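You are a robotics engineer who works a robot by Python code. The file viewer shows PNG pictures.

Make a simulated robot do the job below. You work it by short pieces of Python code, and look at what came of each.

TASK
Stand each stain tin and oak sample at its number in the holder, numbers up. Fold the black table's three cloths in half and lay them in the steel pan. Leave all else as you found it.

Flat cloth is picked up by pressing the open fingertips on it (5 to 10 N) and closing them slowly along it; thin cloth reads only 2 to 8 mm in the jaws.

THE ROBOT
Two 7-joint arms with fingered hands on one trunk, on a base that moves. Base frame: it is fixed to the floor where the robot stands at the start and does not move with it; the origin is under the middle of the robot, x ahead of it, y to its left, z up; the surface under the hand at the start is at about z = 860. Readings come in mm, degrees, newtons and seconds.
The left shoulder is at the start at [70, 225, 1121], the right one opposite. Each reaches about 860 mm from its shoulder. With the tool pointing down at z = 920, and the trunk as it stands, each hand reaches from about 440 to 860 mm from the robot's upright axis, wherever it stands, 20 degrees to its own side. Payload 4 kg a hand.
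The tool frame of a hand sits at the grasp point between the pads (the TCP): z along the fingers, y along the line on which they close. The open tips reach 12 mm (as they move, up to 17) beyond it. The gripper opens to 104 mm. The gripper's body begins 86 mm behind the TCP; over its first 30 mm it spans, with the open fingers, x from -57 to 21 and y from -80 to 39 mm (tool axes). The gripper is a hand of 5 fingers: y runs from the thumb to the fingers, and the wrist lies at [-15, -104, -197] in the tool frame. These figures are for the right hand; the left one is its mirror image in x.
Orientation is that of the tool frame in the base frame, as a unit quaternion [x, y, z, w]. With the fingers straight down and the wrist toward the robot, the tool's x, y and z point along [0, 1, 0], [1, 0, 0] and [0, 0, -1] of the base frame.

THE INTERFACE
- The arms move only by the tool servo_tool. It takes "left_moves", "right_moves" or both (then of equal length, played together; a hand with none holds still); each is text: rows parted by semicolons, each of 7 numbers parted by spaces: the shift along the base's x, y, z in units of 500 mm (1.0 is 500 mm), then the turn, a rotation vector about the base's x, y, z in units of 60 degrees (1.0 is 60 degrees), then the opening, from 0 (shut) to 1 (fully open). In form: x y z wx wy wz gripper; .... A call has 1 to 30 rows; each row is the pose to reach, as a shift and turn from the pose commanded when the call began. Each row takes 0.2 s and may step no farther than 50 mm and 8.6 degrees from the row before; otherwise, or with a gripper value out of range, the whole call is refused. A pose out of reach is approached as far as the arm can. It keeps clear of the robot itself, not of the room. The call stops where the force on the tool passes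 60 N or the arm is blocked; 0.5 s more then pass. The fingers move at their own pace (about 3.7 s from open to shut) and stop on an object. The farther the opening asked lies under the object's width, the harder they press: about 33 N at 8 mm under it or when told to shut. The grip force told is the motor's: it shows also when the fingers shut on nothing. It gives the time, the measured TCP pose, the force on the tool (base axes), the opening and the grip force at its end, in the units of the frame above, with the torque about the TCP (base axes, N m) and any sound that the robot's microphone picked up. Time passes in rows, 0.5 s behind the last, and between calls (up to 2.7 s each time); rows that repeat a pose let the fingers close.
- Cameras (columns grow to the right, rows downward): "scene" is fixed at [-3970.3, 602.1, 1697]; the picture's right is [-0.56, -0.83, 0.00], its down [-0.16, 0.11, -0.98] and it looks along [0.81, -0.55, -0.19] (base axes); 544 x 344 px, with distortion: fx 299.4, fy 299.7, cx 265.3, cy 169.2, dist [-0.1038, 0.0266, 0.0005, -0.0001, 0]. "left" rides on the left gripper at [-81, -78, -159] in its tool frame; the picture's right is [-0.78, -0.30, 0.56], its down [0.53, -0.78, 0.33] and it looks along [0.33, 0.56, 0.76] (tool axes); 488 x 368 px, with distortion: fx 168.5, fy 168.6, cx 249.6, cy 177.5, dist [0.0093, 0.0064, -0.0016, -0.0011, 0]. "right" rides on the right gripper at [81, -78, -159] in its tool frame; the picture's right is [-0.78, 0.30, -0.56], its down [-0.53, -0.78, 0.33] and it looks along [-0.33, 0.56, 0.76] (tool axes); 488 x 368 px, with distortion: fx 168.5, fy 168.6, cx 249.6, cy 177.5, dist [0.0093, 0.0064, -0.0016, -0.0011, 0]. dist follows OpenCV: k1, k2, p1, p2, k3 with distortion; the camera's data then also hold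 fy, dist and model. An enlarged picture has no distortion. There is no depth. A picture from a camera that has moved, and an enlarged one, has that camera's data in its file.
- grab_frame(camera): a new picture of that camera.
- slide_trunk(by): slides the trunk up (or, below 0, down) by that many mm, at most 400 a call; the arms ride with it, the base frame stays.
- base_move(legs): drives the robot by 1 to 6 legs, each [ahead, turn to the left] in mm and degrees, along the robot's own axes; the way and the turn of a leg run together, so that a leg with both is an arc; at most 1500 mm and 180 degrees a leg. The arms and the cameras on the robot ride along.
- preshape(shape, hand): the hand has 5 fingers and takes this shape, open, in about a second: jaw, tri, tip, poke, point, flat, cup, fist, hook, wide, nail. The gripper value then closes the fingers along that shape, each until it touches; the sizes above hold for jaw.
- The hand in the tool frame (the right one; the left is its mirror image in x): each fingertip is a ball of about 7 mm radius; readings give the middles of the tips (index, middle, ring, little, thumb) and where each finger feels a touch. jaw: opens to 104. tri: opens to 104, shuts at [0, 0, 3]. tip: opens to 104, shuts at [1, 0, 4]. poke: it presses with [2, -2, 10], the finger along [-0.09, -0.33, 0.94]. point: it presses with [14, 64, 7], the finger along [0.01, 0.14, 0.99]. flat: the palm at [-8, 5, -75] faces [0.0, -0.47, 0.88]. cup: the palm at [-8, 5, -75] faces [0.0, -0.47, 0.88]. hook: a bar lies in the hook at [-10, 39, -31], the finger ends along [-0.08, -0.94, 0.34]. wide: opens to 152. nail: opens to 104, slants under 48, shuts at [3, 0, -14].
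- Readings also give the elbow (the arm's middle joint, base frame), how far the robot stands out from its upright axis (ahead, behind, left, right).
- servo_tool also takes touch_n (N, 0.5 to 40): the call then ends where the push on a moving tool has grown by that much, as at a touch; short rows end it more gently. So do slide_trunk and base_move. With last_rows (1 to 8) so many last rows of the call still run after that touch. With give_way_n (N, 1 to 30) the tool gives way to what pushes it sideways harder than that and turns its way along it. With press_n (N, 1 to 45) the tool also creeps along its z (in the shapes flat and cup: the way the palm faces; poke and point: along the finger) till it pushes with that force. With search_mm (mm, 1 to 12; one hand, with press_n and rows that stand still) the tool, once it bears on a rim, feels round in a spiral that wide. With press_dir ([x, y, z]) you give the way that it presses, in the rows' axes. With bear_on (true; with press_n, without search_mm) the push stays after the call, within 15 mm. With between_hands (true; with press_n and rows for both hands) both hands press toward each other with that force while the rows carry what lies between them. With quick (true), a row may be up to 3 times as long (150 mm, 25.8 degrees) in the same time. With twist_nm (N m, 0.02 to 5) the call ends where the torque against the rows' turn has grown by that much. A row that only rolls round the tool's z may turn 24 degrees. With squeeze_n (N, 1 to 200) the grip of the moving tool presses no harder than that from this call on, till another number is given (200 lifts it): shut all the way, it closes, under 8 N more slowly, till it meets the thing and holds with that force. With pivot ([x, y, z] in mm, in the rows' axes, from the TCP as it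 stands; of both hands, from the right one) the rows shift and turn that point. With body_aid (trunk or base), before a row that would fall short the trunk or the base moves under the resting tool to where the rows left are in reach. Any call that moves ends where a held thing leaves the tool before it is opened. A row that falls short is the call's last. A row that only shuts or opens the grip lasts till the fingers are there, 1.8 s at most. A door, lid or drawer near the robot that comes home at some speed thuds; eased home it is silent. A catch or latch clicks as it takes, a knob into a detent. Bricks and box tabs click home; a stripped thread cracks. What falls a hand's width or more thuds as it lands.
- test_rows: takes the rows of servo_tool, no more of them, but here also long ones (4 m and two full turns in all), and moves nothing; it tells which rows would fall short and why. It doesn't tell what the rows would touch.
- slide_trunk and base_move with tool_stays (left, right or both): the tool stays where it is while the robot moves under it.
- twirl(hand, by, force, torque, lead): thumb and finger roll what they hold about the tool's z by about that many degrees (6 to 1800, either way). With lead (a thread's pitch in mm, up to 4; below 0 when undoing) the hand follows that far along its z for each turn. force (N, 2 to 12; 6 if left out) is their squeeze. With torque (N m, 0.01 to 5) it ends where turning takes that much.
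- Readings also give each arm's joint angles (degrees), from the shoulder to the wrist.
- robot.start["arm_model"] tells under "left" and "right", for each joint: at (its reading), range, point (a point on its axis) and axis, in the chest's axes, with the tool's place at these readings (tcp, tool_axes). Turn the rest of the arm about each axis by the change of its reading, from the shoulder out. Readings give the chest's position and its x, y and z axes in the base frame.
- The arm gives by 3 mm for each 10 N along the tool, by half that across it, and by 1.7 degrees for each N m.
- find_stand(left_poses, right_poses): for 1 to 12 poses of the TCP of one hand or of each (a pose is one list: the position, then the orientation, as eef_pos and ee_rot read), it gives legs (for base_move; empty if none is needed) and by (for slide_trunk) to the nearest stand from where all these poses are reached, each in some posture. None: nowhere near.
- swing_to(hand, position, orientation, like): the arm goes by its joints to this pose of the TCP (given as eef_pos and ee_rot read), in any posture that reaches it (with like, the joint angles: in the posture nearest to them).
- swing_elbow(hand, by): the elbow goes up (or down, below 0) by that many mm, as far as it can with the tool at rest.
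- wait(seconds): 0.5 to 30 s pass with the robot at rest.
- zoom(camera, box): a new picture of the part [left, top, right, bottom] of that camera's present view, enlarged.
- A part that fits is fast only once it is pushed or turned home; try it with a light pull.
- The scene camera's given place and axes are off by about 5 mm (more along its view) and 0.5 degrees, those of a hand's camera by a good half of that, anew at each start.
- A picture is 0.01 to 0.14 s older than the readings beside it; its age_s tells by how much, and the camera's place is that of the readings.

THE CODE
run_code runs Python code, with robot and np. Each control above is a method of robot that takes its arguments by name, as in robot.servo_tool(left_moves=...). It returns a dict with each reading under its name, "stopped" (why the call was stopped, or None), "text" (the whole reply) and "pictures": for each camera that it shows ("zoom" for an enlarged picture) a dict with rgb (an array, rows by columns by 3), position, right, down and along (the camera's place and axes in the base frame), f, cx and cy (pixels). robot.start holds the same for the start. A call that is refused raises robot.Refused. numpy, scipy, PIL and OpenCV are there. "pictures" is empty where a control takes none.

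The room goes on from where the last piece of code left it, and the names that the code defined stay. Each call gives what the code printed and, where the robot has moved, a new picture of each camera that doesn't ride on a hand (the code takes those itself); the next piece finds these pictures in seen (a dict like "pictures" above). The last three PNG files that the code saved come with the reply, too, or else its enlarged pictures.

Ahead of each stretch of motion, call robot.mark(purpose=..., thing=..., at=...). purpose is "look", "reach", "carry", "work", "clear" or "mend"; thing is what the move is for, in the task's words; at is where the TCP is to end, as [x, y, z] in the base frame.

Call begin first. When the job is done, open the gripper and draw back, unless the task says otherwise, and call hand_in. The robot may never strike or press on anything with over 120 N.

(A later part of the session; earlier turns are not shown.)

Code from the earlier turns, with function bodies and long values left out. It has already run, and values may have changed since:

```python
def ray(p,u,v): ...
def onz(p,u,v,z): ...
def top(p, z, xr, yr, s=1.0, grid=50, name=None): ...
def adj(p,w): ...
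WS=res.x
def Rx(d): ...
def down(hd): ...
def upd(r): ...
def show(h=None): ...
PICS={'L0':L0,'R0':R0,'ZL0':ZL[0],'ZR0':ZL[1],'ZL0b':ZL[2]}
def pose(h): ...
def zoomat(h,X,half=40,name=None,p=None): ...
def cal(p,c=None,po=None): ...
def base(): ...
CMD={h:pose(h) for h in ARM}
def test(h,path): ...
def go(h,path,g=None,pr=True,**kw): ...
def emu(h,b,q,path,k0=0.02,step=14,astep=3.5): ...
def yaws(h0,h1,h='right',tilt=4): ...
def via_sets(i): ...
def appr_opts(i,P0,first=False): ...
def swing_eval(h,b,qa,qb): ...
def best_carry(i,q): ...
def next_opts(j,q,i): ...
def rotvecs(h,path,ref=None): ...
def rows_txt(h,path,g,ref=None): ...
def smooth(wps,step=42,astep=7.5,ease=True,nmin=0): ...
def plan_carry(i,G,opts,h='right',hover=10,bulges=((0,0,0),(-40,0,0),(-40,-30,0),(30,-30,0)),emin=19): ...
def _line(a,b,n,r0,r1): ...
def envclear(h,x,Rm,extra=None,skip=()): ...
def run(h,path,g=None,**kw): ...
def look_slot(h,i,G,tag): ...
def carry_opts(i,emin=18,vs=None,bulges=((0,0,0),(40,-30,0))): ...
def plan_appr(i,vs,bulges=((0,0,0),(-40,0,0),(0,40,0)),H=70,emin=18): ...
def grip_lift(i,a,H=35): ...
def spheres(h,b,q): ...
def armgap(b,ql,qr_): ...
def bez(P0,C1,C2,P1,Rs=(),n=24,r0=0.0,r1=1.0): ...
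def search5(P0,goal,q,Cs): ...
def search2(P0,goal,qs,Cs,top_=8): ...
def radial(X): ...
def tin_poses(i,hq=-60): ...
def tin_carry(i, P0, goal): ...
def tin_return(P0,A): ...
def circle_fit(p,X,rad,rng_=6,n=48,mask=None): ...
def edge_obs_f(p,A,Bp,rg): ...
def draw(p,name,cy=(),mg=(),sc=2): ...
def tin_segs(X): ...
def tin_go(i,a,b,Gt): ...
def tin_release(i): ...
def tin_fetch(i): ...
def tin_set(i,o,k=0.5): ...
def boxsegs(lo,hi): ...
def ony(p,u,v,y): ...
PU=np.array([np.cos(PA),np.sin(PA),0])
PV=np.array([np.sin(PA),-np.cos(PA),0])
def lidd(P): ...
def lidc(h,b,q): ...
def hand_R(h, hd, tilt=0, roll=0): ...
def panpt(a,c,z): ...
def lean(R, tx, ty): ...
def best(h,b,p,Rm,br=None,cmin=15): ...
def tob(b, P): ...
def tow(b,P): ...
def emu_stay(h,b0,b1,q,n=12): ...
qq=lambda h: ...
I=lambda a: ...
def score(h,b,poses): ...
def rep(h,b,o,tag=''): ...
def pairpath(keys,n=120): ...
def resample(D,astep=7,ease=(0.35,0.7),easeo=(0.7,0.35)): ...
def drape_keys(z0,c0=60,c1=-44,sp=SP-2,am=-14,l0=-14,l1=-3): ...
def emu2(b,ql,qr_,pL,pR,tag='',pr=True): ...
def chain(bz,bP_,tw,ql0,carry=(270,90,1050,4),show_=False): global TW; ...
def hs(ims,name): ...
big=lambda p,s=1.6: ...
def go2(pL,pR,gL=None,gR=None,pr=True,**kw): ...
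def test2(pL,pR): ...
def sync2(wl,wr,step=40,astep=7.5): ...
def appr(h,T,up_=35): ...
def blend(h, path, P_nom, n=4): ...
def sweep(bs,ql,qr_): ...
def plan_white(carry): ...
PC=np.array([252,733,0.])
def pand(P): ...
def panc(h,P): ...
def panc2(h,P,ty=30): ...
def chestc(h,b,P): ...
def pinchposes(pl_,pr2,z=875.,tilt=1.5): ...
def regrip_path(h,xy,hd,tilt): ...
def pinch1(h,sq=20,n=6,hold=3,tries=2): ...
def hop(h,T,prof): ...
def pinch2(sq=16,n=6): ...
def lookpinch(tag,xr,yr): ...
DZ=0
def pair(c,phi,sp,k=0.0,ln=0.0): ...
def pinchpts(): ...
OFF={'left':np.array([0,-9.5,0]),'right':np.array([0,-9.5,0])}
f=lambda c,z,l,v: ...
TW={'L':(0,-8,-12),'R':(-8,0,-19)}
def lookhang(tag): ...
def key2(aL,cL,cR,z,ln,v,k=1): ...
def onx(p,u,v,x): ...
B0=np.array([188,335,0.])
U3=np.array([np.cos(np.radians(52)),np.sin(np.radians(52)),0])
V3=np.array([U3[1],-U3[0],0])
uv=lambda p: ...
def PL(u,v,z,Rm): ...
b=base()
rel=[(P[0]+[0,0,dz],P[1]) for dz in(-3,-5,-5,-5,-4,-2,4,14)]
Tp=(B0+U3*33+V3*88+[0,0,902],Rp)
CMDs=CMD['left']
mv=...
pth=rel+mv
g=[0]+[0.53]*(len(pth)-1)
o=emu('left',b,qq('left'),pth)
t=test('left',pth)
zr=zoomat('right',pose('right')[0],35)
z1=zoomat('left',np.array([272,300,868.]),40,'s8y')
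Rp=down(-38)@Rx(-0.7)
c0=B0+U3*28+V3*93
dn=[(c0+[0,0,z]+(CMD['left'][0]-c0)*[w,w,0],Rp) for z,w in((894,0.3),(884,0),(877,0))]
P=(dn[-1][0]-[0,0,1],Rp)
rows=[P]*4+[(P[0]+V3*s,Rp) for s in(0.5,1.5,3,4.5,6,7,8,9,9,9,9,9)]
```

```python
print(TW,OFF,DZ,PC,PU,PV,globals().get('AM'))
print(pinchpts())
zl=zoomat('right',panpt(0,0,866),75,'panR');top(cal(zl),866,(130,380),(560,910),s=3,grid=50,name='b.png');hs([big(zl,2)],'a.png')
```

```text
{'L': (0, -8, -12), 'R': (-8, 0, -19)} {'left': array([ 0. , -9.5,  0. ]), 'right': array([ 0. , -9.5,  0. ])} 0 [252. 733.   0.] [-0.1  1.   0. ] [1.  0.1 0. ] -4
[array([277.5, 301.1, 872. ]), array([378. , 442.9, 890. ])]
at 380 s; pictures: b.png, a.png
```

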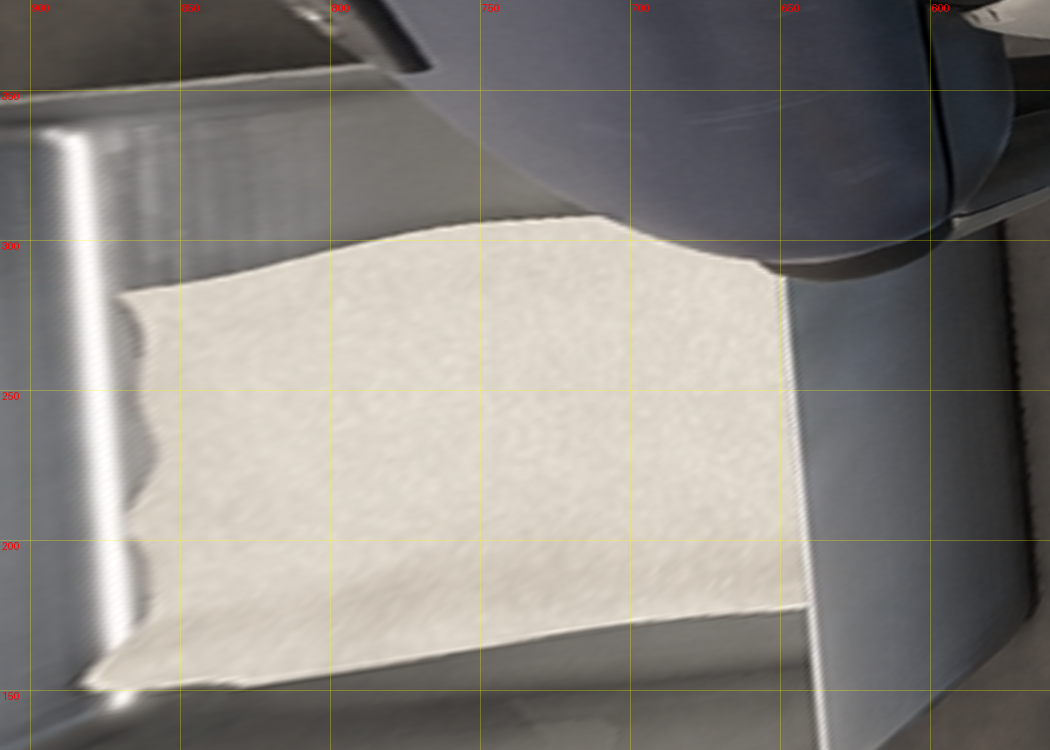

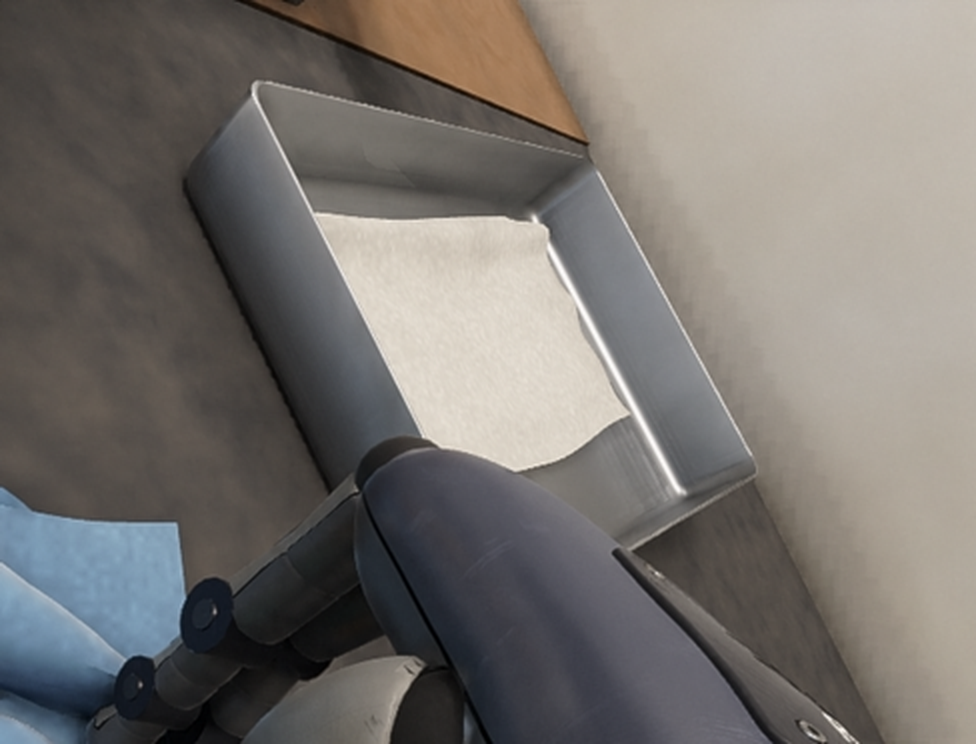

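```python
b=base();sp=180;AM=-3
lift=[(327.8,372,881,54.7,174,0,0,15),(321,377,920,55,176,0.1,0,22),(306,389,970,57,178,0.3,0,30),(295,402,1020,59,179,0.5,0,30)]
pL,pR,K=resample(pairpath(lift));N0=pair(np.array(lift[0][:3]),*lift[0][3:7])
pL=blend('left',pL,N0[0],5);pR=blend('right',pR,N0[1],5)
ql,qr=emu2(b,qq('left'),qq('right'),pL,pR,'lift');print(len(pL),test2(pL,pR))
f=lambda c,z,ln,v:(*panpt(AM,c,z),95.5,sp,1,ln,v)
dr=[f(64,1034,-12,25),f(57,1018,-12,15),f(54,994,-12,15),f(41,972,-11,18),f(7,941,-7,18),f(-32,910,-2,15),f(-48,898,0,10)]
for bh in(b[2],64,72):
    b1=(b[0],b[1],bh,b[3]);c=tow(b1,tob(b,(np.array(lift[-1][:3],float),np.eye(3))))[0]
    car=[(*c,59+bh-b[2],179,0.5,0,30),(*((c+panpt(AM,64,1050))/2+[0,0,15]),(59+bh-b[2]+95.5)/2+3,sp,0.9,-5,40),(*panpt(AM,66,1050),95.5,sp,1,-12,25)]
    a,c_,_=resample(pairpath(car));q1,q2=emu2(b1,ql,qr,a,c_,'carry %d'%bh)
    a,c_,_=resample(pairpath([car[-1]]+dr));emu2(b1,q1,q2,a,c_,'drape')
```

```text
lift left err 0.3 mg 18 cl 55 lid 55 q [57, 0, -84, 113, 43, -69, 18] elb [-52, 597, 1127]
lift right err 0.3 mg 29 cl 149 lid 256 q [27, 41, -22, 112, 78, -86, -52] elb [403, 125, 1085]
   gap 50 min j4 [88, 97] min j2 [-5, 41]
8 every row is in reach
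carry 56 left err 0.2 mg 24 cl 2 lid 3 q [59, 16, -68, 93, 30, -51, 22] elb [-131, 649, 1143]
carry 56 right err 297.3 mg 0 cl 96 lid 128 q [128, -23, -28, 2, 90, -66, -172] elb [197, 450, 1366]
   gap 12 min j4 [93, 2] min j2 [1, -23]
drape left err 0.1 mg 39 cl 2 lid 4 q [46, 28, -75, 99, 25, -48, 21] elb [-216, 634, 1098]
drape right err 197.3 mg 0 cl 28 lid 472 q [170, -23, -17, 2, 104, -115, -172] elb [60, 229, 1603]
   gap 311 min j4 [92, 2] min j2 [16, -23]
carry 64 left err 0.2 mg 23 cl 25 lid 27 q [61, 7, -70, 86, 33, -48, 17] elb [-134, 625, 1147]
carry 64 right err 291.3 mg 0 cl 99 lid 122 q [132, -23, -26, 2, 89, -64, -172] elb [191, 481, 1362]
   gap 26 min j4 [86, 2] min j2 [0, -23]
drape left err 0.1 mg 30 cl 27 lid 29 q [49, 19, -77, 92, 28, -46, 16] elb [-217, 612, 1097]
drape right err 168.3 mg 0 cl 26 lid 464 q [170, -23, -18, 2, 99, -115, -172] elb [54, 246, 1603]
   gap 311 min j4 [84, 2] min j2 [7, -23]
carry 72 left err 0.2 mg 19 cl 48 lid 50 q [62, -4, -73, 77, 37, -44, 11] elb [-136, 596, 1156]
carry 72 right err 0.6 mg 27 cl 123 lid 94 q [71, 14, -40, 38, 73, -85, -102] elb [324, 464, 1212]
   gap 26 min j4 [77, 38] min j2 [-4, 14]
drape left err 0.1 mg 20 cl 49 lid 51 q [52, 9, -81, 84, 33, -44, 10] elb [-217, 586, 1101]
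drape right err 0.1 mg 28 cl 96 lid 66 q [58, 5, -37, 31, 77, -71, -109] elb [266, 458, 1139]
   gap 26 min j4 [76, 31] min j2 [-3, 5]
at 380 s; pictures: scene
```

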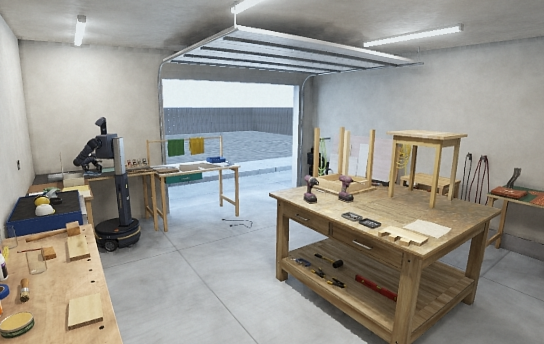

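```python
robot.mark(purpose='carry',thing='blue cloth',at=pL[-1][0].tolist())
r=go2(pL,pR)
lookhang('s10')
```

```text
left pos [257.6, 319.8, 1019.3] F [-1.0, 0.7, -0.5] gap 1.1 gf 14.8 q [56.6, 0.0, -83.6, 113.4, 42.3, -69.6, 17.4] elb [-53.0, 595.0, 1123.0]
right pos [333.3, 484.2, 1019.3] F [0.5, -2.8, -1.9] gap 0.0 gf 14.8 q [27.5, 40.9, -22.0, 112.3, 77.7, -85.5, -51.5] elb [404.0, 124.0, 1086.0]
t 381.7 base [-69.3, 192.6, 56.5] chest [-71.7, 192.8, 1302.6] stopped None
["left joints allow a turn about the tool's z of: [100.0, -50.0]", "right joints allow a turn about the tool's z of: [70.0, -160.0]", 'stops so far: 1']
[[-8.7, -4.2, 2.5], [7.7, -3.0, 3.0], [25.9, -3.5, -65.5], [37.1, -5.2, -70.5], [-0.1, -18.3, 2.7]] [[9.1, -1.4, 3.0], [-9.5, -9.4, 0.2], [-24.7, -4.0, -66.2], [-37.4, -5.6, -69.7], [1.2, -12.0, 2.6]]
at 382 s; pictures: scene, a.png, b.png
```

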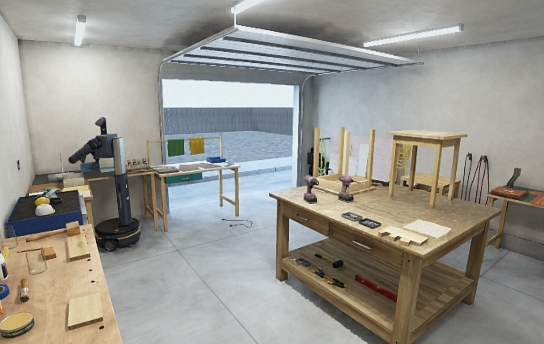

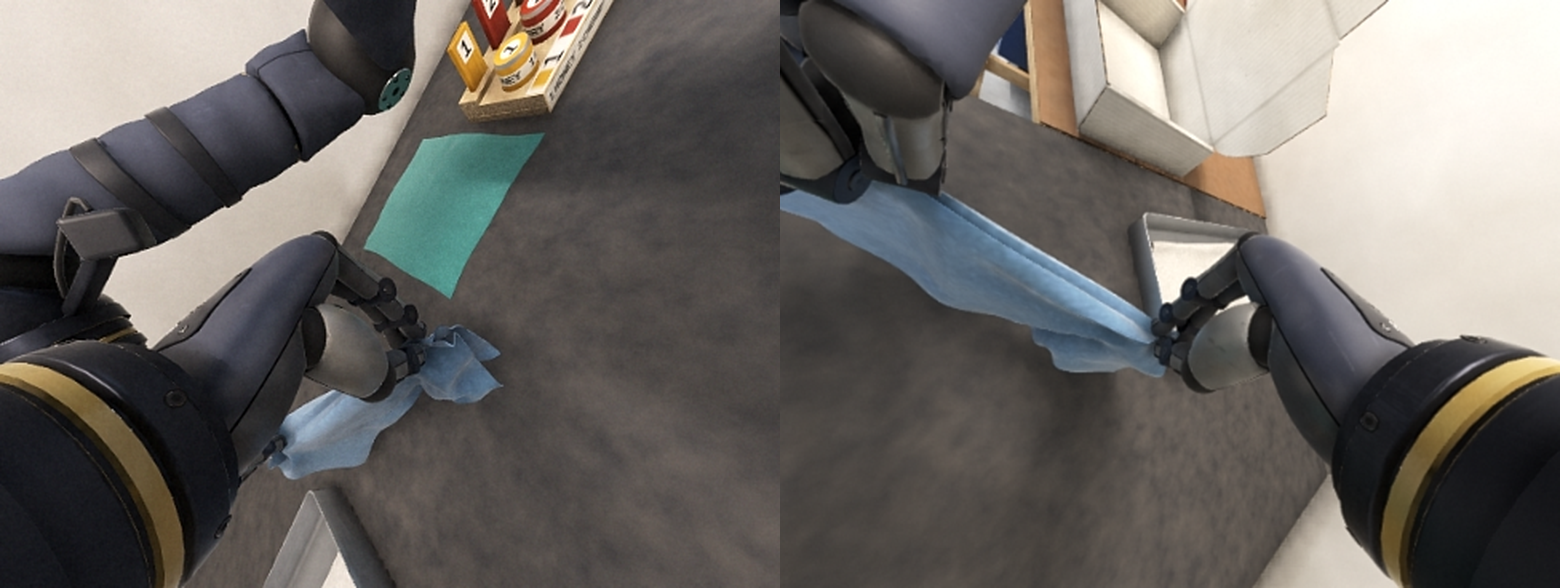

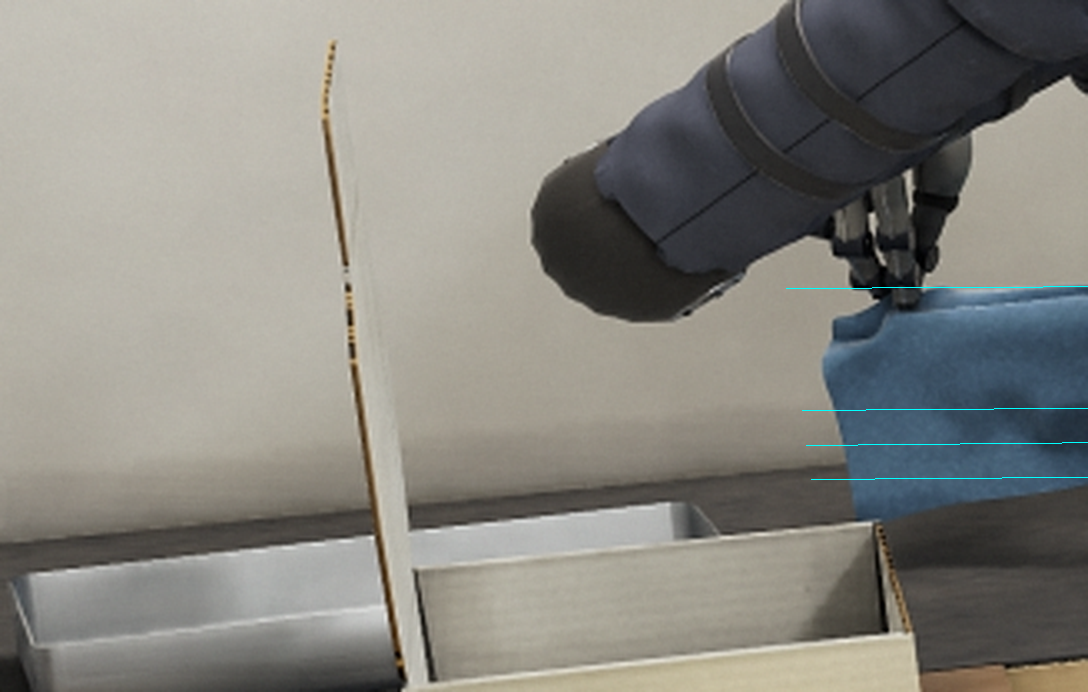

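```python
z=robot.zoom(camera='scene',box=[72,150,108,180])['pictures']['zoom'];za=adj(z,WS);A,B=pinchpts();u=(B-A)/np.linalg.norm(B-A)
draw(za,'b.png',[(A-u*40+[0,0,zz-A[2]],A+u*240+[0,0,zz-A[2]]) for zz in(880,900,920,A[2])],[])
z1=zoomat('left',A-[0,0,50],50,'h1');z2=zoomat('right',B-[0,0,50],60,'h2');hs([big(z1,1.6),big(z2,1.6)],'a.png')
z3=zoomat('left',B-[0,0,60],50,'h3');z4=zoomat('right',(A+B)/2-[0,0,50],90,'h4');hs([big(z3,1.6),big(z4,1.6)],'c.png')
PICS['hs']=za
```

```text
at 384 s; pictures: b.png, a.png, c.png
```

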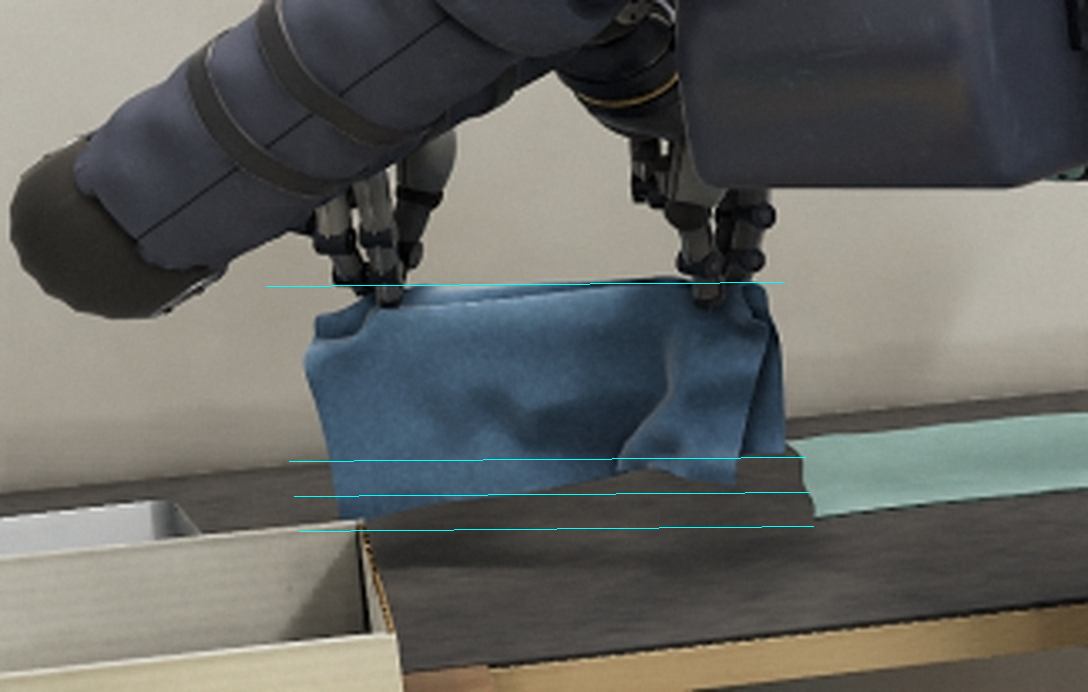

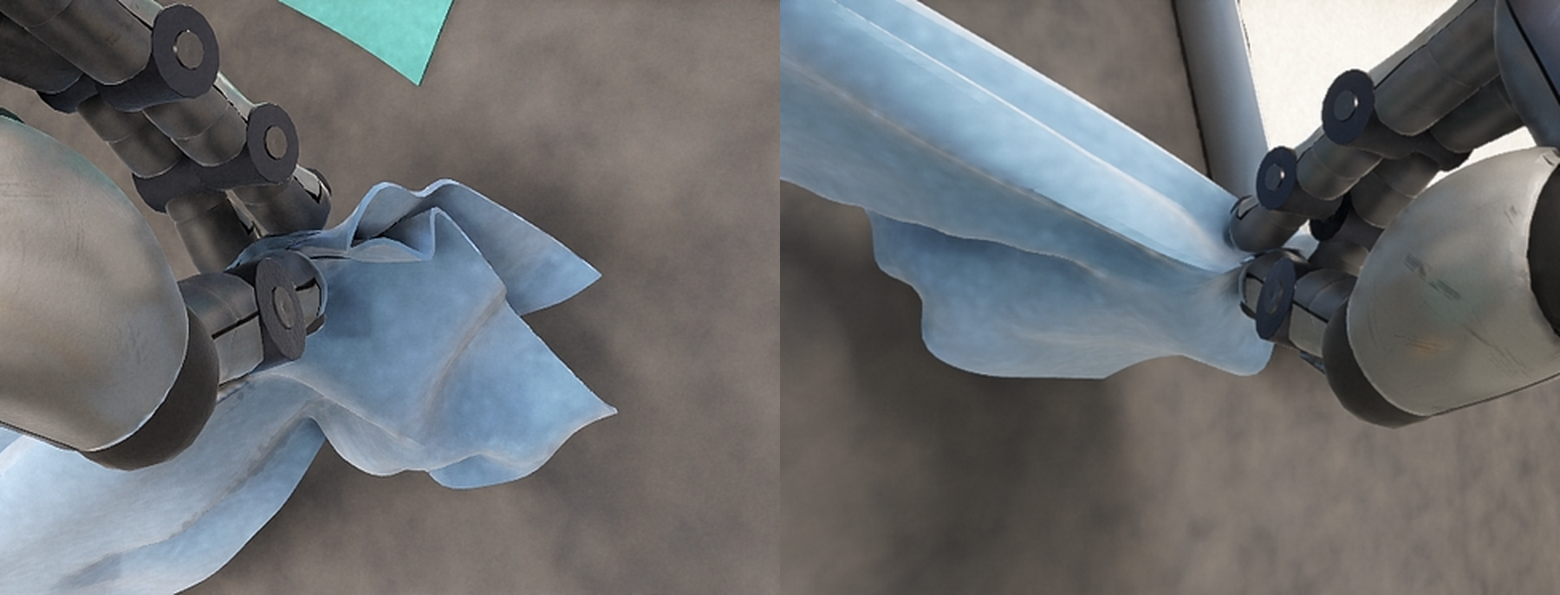

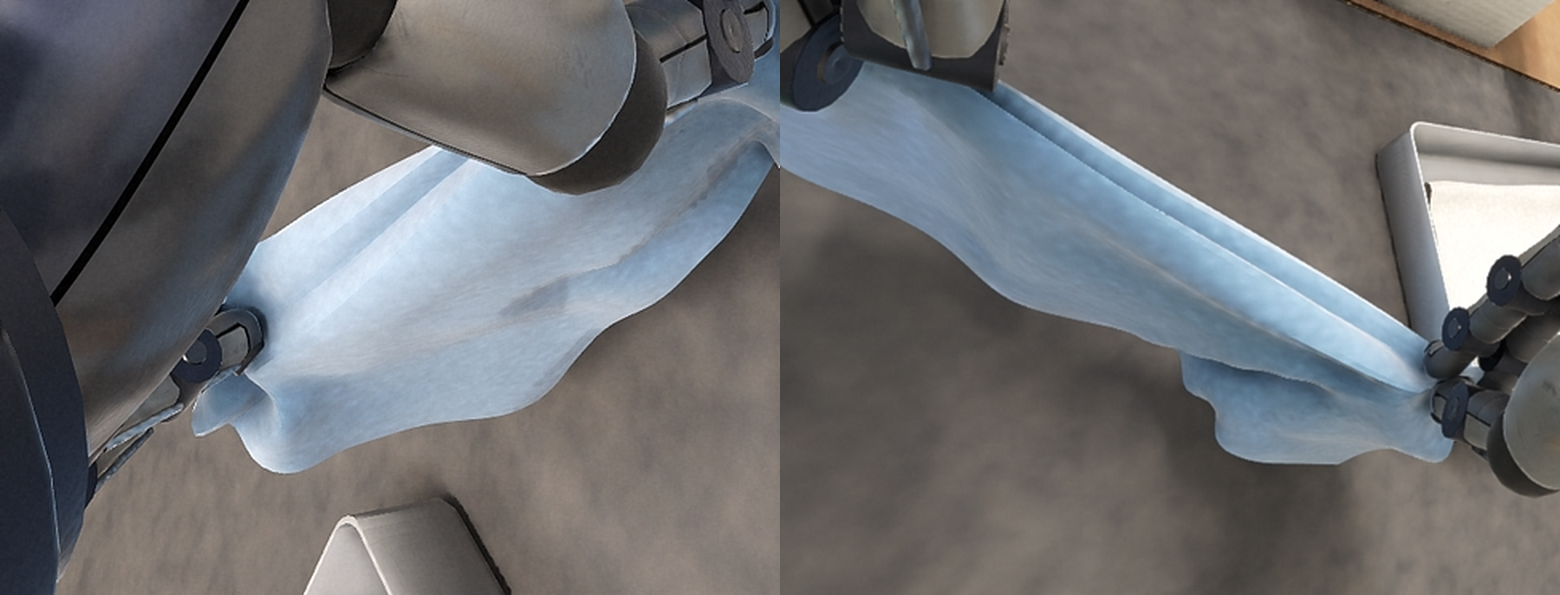

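```python
v=np.array([u[1],-u[0],0])
def loc(X): return I([(X-A)@u,(X-A)@v,X[2]-A[2]])
def tri2(p1,a,p2,c):
    r1=ray(p1,*a);r2=ray(p2,*c);M=np.c_[r1,-r2];t=np.linalg.lstsq(M,p2['position']-p1['position'],rcond=None)[0]
    X1=p1['position']+r1*t[0];X2=p2['position']+r2*t[1];return X1,np.linalg.norm(X1-X2)
for nm,p,a,c in[('L near','h1',(615,410),(737,485)),('L far','h1',(600,272),(785,452)),('R near','h3',(285,472),(340,518))]:
    X,e=tri2(cal(PICS[p]),np.array(a)/1.6,PICS['hs'],np.array(c)/2);print(nm,loc(X),round(e,1))
for a in[(875,215),(880,265),(925,345),(1000,378),(1105,378),(1185,357),(1255,373),(790,185)]:
    print(a,[loc(onz(cal(PICS['h2']),(a[0]-781)/1.6,a[1]/1.6,zz)) for zz in(895,910,940)])
for a in[(530,405),(610,325),(400,430),(720,235)]:
    print(a,[loc(onz(cal(PICS['h3']),a[0]/1.6,a[1]/1.6,zz)) for zz in(895,910,940)])
```

```text
L near [-13, -27, -110] 2.1
L far [-29, -2, -97] 1.2
R near [246, -27, -66] 74.7
(875, 215) [[120, -7, -125], [117, -3, -110], [111, 5, -80]]
(880, 265) [[128, 5, -125], [125, 9, -110], [118, 15, -80]]
(925, 345) [[150, 21, -125], [146, 23, -110], [137, 28, -80]]
(1000, 378) [[176, 22, -125], [170, 24, -110], [158, 29, -80]]
(1105, 378) [[210, 9, -125], [202, 13, -110], [186, 19, -80]]
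(1185, 357) [[238, -8, -125], [229, -4, -110], [210, 4, -80]]
(1255, 373) [[271, -14, -125], [260, -10, -110], [237, -1, -80]]
(790, 185) [[96, -5, -125], [95, -1, -110], [92, 7, -80]]
(530, 405) [[198, -27, -125], [181, -30, -110], [148, -36, -80]]
(610, 325) [[156, -16, -125], [141, -20, -110], [113, -27, -80]]
(400, 430) [[267, -16, -125], [247, -20, -110], [206, -27, -80]]
(720, 235) [[104, -7, -125], [93, -11, -110], [70, -20, -80]]
at 384 s; pictures: none, as the robot has not moved
```

```python
DZ=0
def addz(p,dz): return [(a+[0,0,d],r_) for (a,r_),d in zip(p,dz)]
up_=[(295,402,1020,59,179,0.5,0,18),(294,404,1052,60,179,0.65,-2,18)]
pL,pR,K=resample(pairpath(up_),ease=(0.5,),easeo=(0.5,));pR=addz(pR,np.linspace(0,10,len(pR)+1)[1:])
b=base();ql,qr=emu2(b,qq('left'),qq('right'),pL,pR,'up');print(len(pL),test2(pL,pR))
b1=(b[0],b[1],72,b[3]);print(sweep([b,b1],ql,qr))
sp=179;AM=-2
dr=[f(58,1050,-12,25),f(60,1014,-12,18),f(73,997,-12,14),f(78,986,-12,12),f(64,975,-12,15),f(32,962,-11,18),f(4,945,-8,18),f(-24,923,-4,16),f(-44,903,-1,12),f(-51,896,0,10)]
c=tow(b1,tob(b,(np.array(up_[-1][:3],float),np.eye(3))))[0];print(c)
car=[(*c,60+72-b[2],179,0.65,-2,30),(*((c+panpt(AM,58,1052))/2+[0,0,2]),88,sp,0.92,-7,40),dr[0]]
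a,c_,K=resample(pairpath(car+dr[1:]));c_=addz(c_,np.interp(K[:,2],[896,960,1050],[5,14,10]));emu2(b1,ql,qr,a,c_,'drape')
print(len(a),[round(panc2('left',p,8)) for p in a[-5:]],[round(panc2('right',p,8)) for p in c_[-5:]],panc2('left',a[-1],20),panc2('right',c_[-1],20))
```

```text
up left err 0.1 mg 23 cl 53 lid 52 q [58, 0, -81, 118, 41, -72, 20] elb [-51, 600, 1131]
up right err 0.2 mg 26 cl 153 lid 251 q [33, 42, -22, 116, 78, -89, -47] elb [416, 138, 1100]
   gap 50 min j4 [115, 113] min j2 [0, 41]
3 every row is in reach
[ 51. 123. 189.]
[ 225.4  492.9 1052. ]
drape left err 0.4 mg 17 cl 51 lid 51 q [51, 10, -80, 85, 33, -44, 10] elb [-220, 585, 1099]
drape right err 0.6 mg 26 cl 99 lid 64 q [58, 5, -39, 32, 78, -71, -107] elb [269, 457, 1139]
   gap 29 min j4 [68, 29] min j2 [-6, 5]
24 [42, 29, 18, 11, 8] [47, 33, 20, 13, 10] 3.7775049486702947 1.8526441828605709
at 384 s; pictures: scene
```

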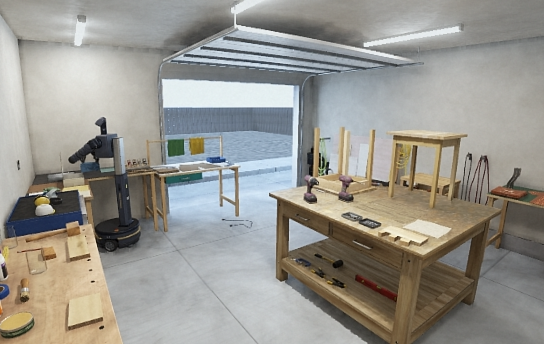

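```python
robot.mark(purpose='carry',thing='blue cloth',at=panpt(AM-90,58,1050).tolist())
r=go2(pL,pR,pr=False)
b=base();r=upd(robot.base_move(legs=[[0,72-b[2]]]));b1=base();show()
for h in('left','right'): CMD[h]=tow(b1,tob(b,CMD[h]))
print(CMD['left'][0],CMD['right'][0])
b=b1;A,B=pinchpts();c=(A+B)/2;phi=np.degrees(np.arctan2(*(B-A)[1::-1]))
car=[(c[0],c[1],A[2],phi,179,0.65,-2,30),(*((np.r_[c[:2],A[2]]+panpt(AM,58,1052))/2+[0,0,2]),88,sp,0.92,-7,38),f(58,1050,-12,25),f(59,1022,-12,15)]
pL,pR,K=resample(pairpath(car));N0=pair(np.array(car[0][:3]),*car[0][3:7])
pR=addz(pR,np.interp(K[:,2],[896,960,1050],[5,14,10]))
pL=blend('left',pL,N0[0],5);pR=blend('right',pR,(N0[1][0]+[0,0,10],N0[1][1]),5)
emu2(b,qq('left'),qq('right'),pL,pR,'carry');t=test2(pL,pR);print(len(pL),t)
lookhang('s11')
```

```text
left pos [212.4, 403.6, 1051.6] F [-1.1, 0.8, 0.9] gap 1.4 gf 14.8 q [58.5, 0.4, -81.6, 117.5, 40.7, -70.9, 20.7] elb [-161.0, 592.0, 1132.0]
right pos [238.3, 582.7, 1060.0] F [0.7, -2.1, -0.8] gap 0.0 gf 15.1 q [32.2, 41.3, -22.0, 116.3, 77.6, -88.6, -46.8] elb [412.0, 269.0, 1099.0]
t 386.2 base [-70.7, 193.8, 71.9] chest [-70.9, 192.4, 1302.5] stopped None
[ 212.   404.1 1053.3] [ 239.  583. 1062.]
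carry left err 0.2 mg 21 cl 49 lid 50 q [60, -2, -74, 76, 36, -42, 10] elb [-144, 591, 1142]
carry right err 1.0 mg 26 cl 123 lid 89 q [70, 14, -41, 39, 74, -83, -101] elb [324, 463, 1204]
   gap 34 min j4 [76, 39] min j2 [-2, 14]
12 every row is in reach
[[-8.7, -4.2, 2.5], [7.7, -3.0, 3.0], [25.9, -3.5, -65.5], [37.1, -5.2, -70.5], [-0.1, -18.3, 2.7]] [[9.1, -1.4, 3.0], [-9.5, -9.4, 0.2], [-24.7, -4.0, -66.2], [-37.4, -5.6, -69.7], [1.2, -12.0, 2.6]]
at 387 s; pictures: scene, a.png, b.png
```

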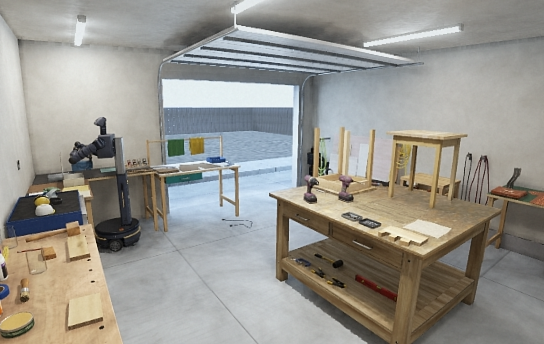

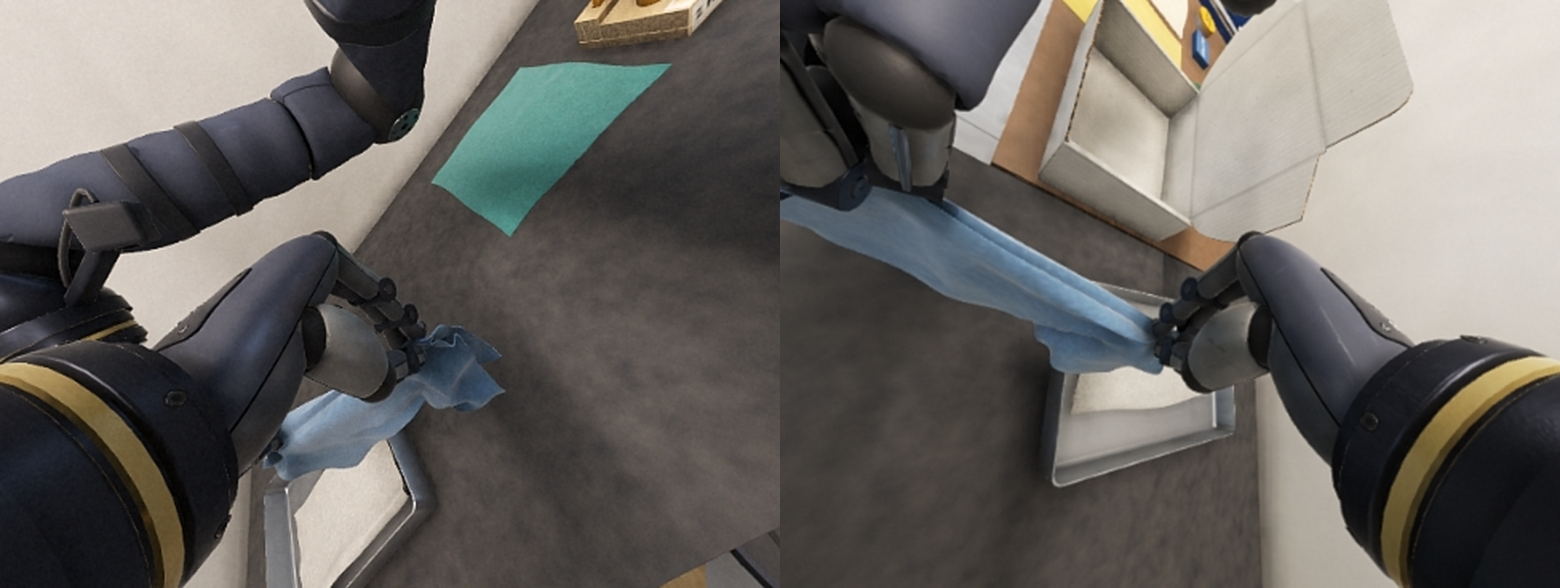

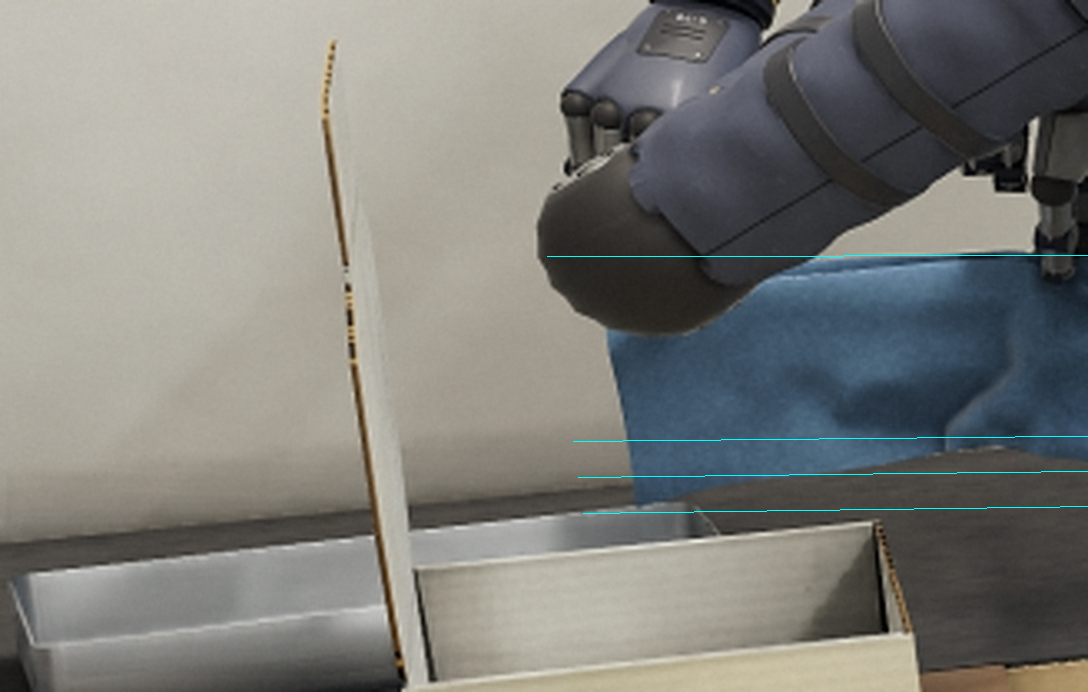

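```python
r=go2(pL,pR)
lookhang('s12')
A,B=pinchpts();u=(B-A)/np.linalg.norm(B-A)
z1=zoomat('left',A-[0,0,70],60,'h1');z2=zoomat('right',B-[0,0,70],60,'h2');hs([big(z1,1.6),big(z2,1.6)],'c.png')
```

```text
left pos [327.7, 648.5, 1023.8] F [-2.7, 3.5, 0.1] gap 1.4 gf 14.7 q [61.8, -1.8, -77.0, 76.3, 36.2, -40.1, 13.8] elb [-147.0, 598.0, 1151.0]
right pos [291.7, 826.4, 1030.4] F [1.2, -2.4, -0.9] gap 0.0 gf 15.1 q [68.6, 13.3, -38.1, 39.6, 70.4, -83.7, -101.1] elb [319.0, 463.0, 1200.0]
t 391.4 base [-70.7, 193.9, 71.8] chest [-71.7, 193.0, 1302.9] stopped None
["left joints allow a turn about the tool's z of: [70.0, -40.0]", "right joints allow a turn about the tool's z of: [70.0, -10.0]", 'stops so far: 1']
[[-8.7, -4.2, 2.5], [7.7, -3.0, 3.0], [25.9, -3.5, -65.5], [37.1, -5.2, -70.5], [-0.1, -18.3, 2.7]] [[8.9, -1.9, 3.1], [-9.5, -9.4, 0.2], [-24.7, -4.0, -66.2], [-37.4, -5.6, -69.7], [1.2, -12.0, 2.6]]
at 392 s; pictures: scene, a.png, b.png, c.png
```

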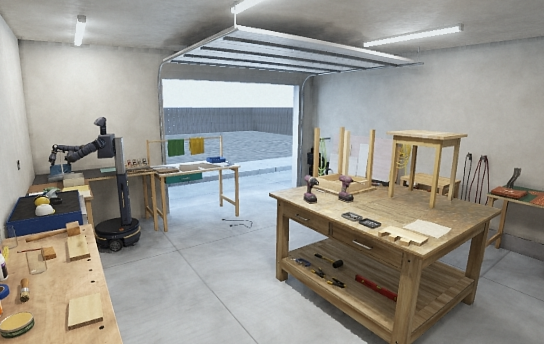

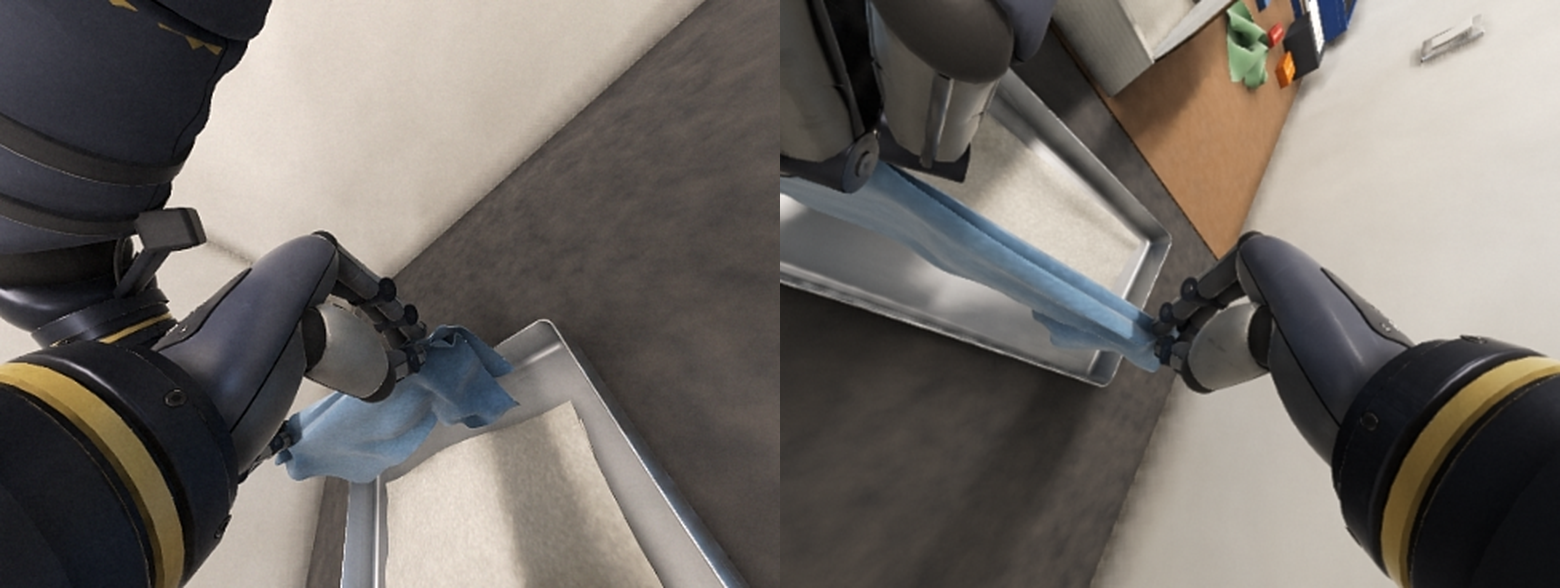

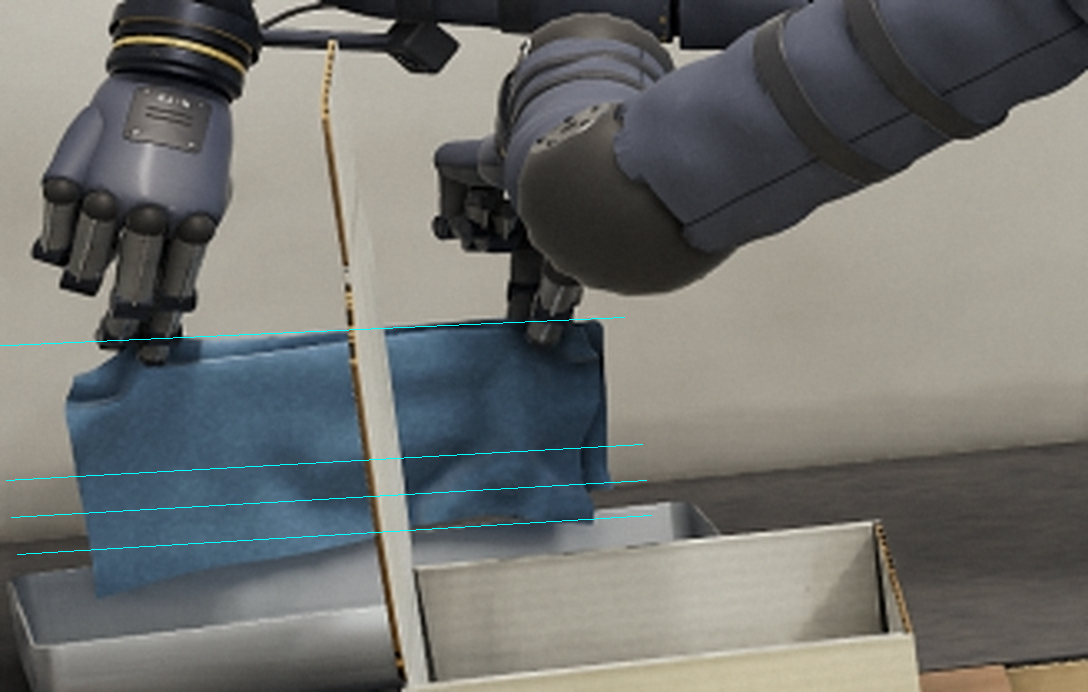

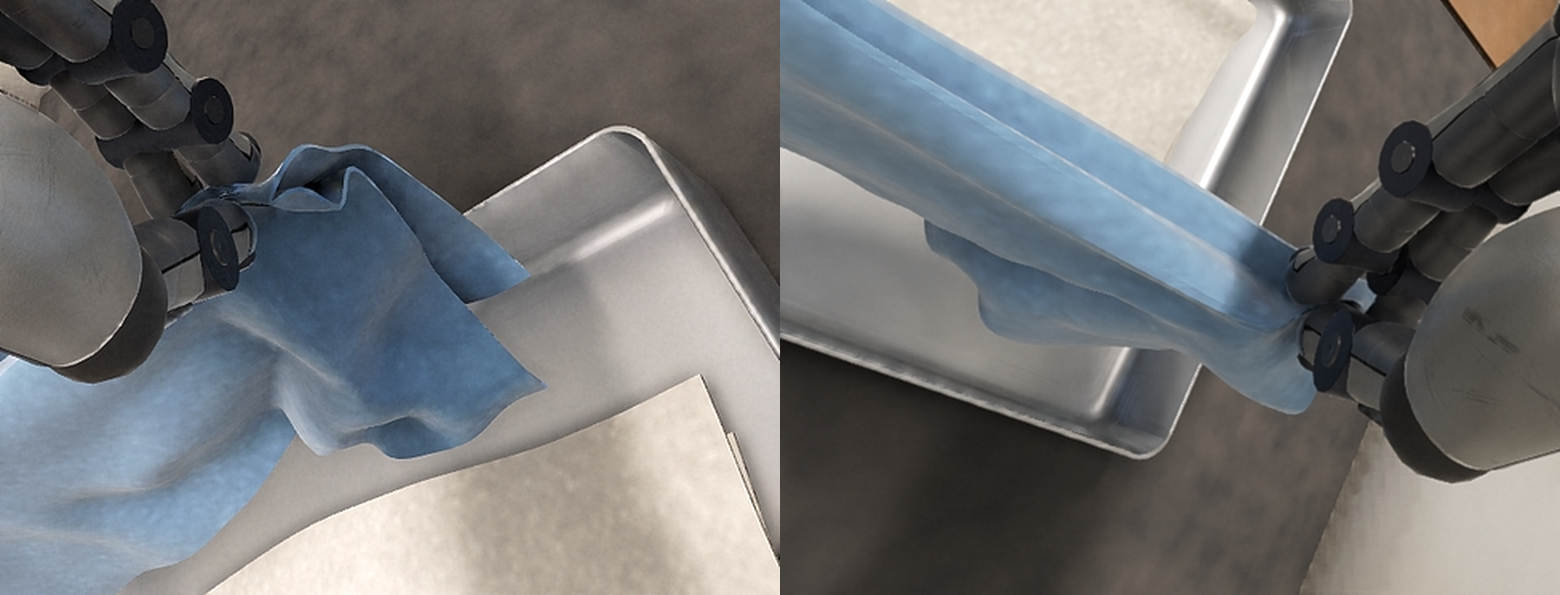

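```python
dr=[f(59,1022,-12,15),f(63,1009,-12,15),f(73,996,-12,14),f(77,984,-12,12),f(63,973,-12,14),f(32,961,-11,17),f(4,944,-8,17),f(-23,923,-4,15),f(-42,904,-1,12),f(-48,897,0,9)]
pL,pR,K=resample(pairpath(dr));pR=addz(pR,np.interp(K[:,2],[896,960,1022],[2,10,11.7]))
emu2(b,qq('left'),qq('right'),pL,pR,'drape');t=test2(pL,pR);print(len(pL),t)
if t.startswith('every'):
    robot.mark(purpose='carry',thing='blue cloth',at=pL[-1][0].tolist())
    r=go2(pL,pR)
    lookpinch('s13',(130,380),(560,910))
    z1=zoomat('left',panpt(-90,15,870),70,'h1');z2=zoomat('right',panpt(80,15,870),70,'h2');hs([big(z1,1.6),big(z2,1.6)],'b.png')
```

```text
drape left err 0.3 mg 17 cl 48 lid 49 q [54, 10, -84, 84, 34, -42, 13] elb [-216, 593, 1111]
drape right err 0.5 mg 27 cl 95 lid 66 q [57, 4, -35, 31, 75, -72, -108] elb [266, 458, 1138]
   gap 27 min j4 [68, 29] min j2 [-6, 4]
16 every row is in reach
left pos [222.4, 637.9, 896.9] F [-0.5, 2.4, 0.0] gap 1.4 gf 15.2 q [58.3, 9.9, -90.0, 83.9, 33.9, -39.3, 19.1] elb [-214.0, 606.0, 1130.0]
right pos [185.2, 815.6, 897.8] F [1.9, -3.1, -0.3] gap 0.0 gf 15.1 q [56.9, 4.3, -34.3, 31.4, 74.1, -71.9, -108.4] elb [264.0, 458.0, 1136.0]
t 395.9 base [-70.7, 193.9, 71.8] chest [-71.6, 192.9, 1302.6] stopped None
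["left joints allow a turn about the tool's z of: [20.0, -70.0]", "right joints allow a turn about the tool's z of: [70.0, -10.0]", 'stops so far: 1']
left [[-8.7, -4.2, 2.5], [7.7, -3.0, 3.0], [-0.1, -18.3, 2.7]] [[219.6, 629.7, 892.0], [219.0, 645.8, 895.1], [204.7, 636.9, 891.5]]
right [[8.9, -1.9, 3.1], [-9.5, -9.4, 0.2], [1.2, -12.0, 2.6]] [[186.5, 808.1, 891.9], [195.0, 824.3, 900.2], [197.0, 814.9, 894.3]]
at 396 s; pictures: scene, c.png, a.png, b.png
```

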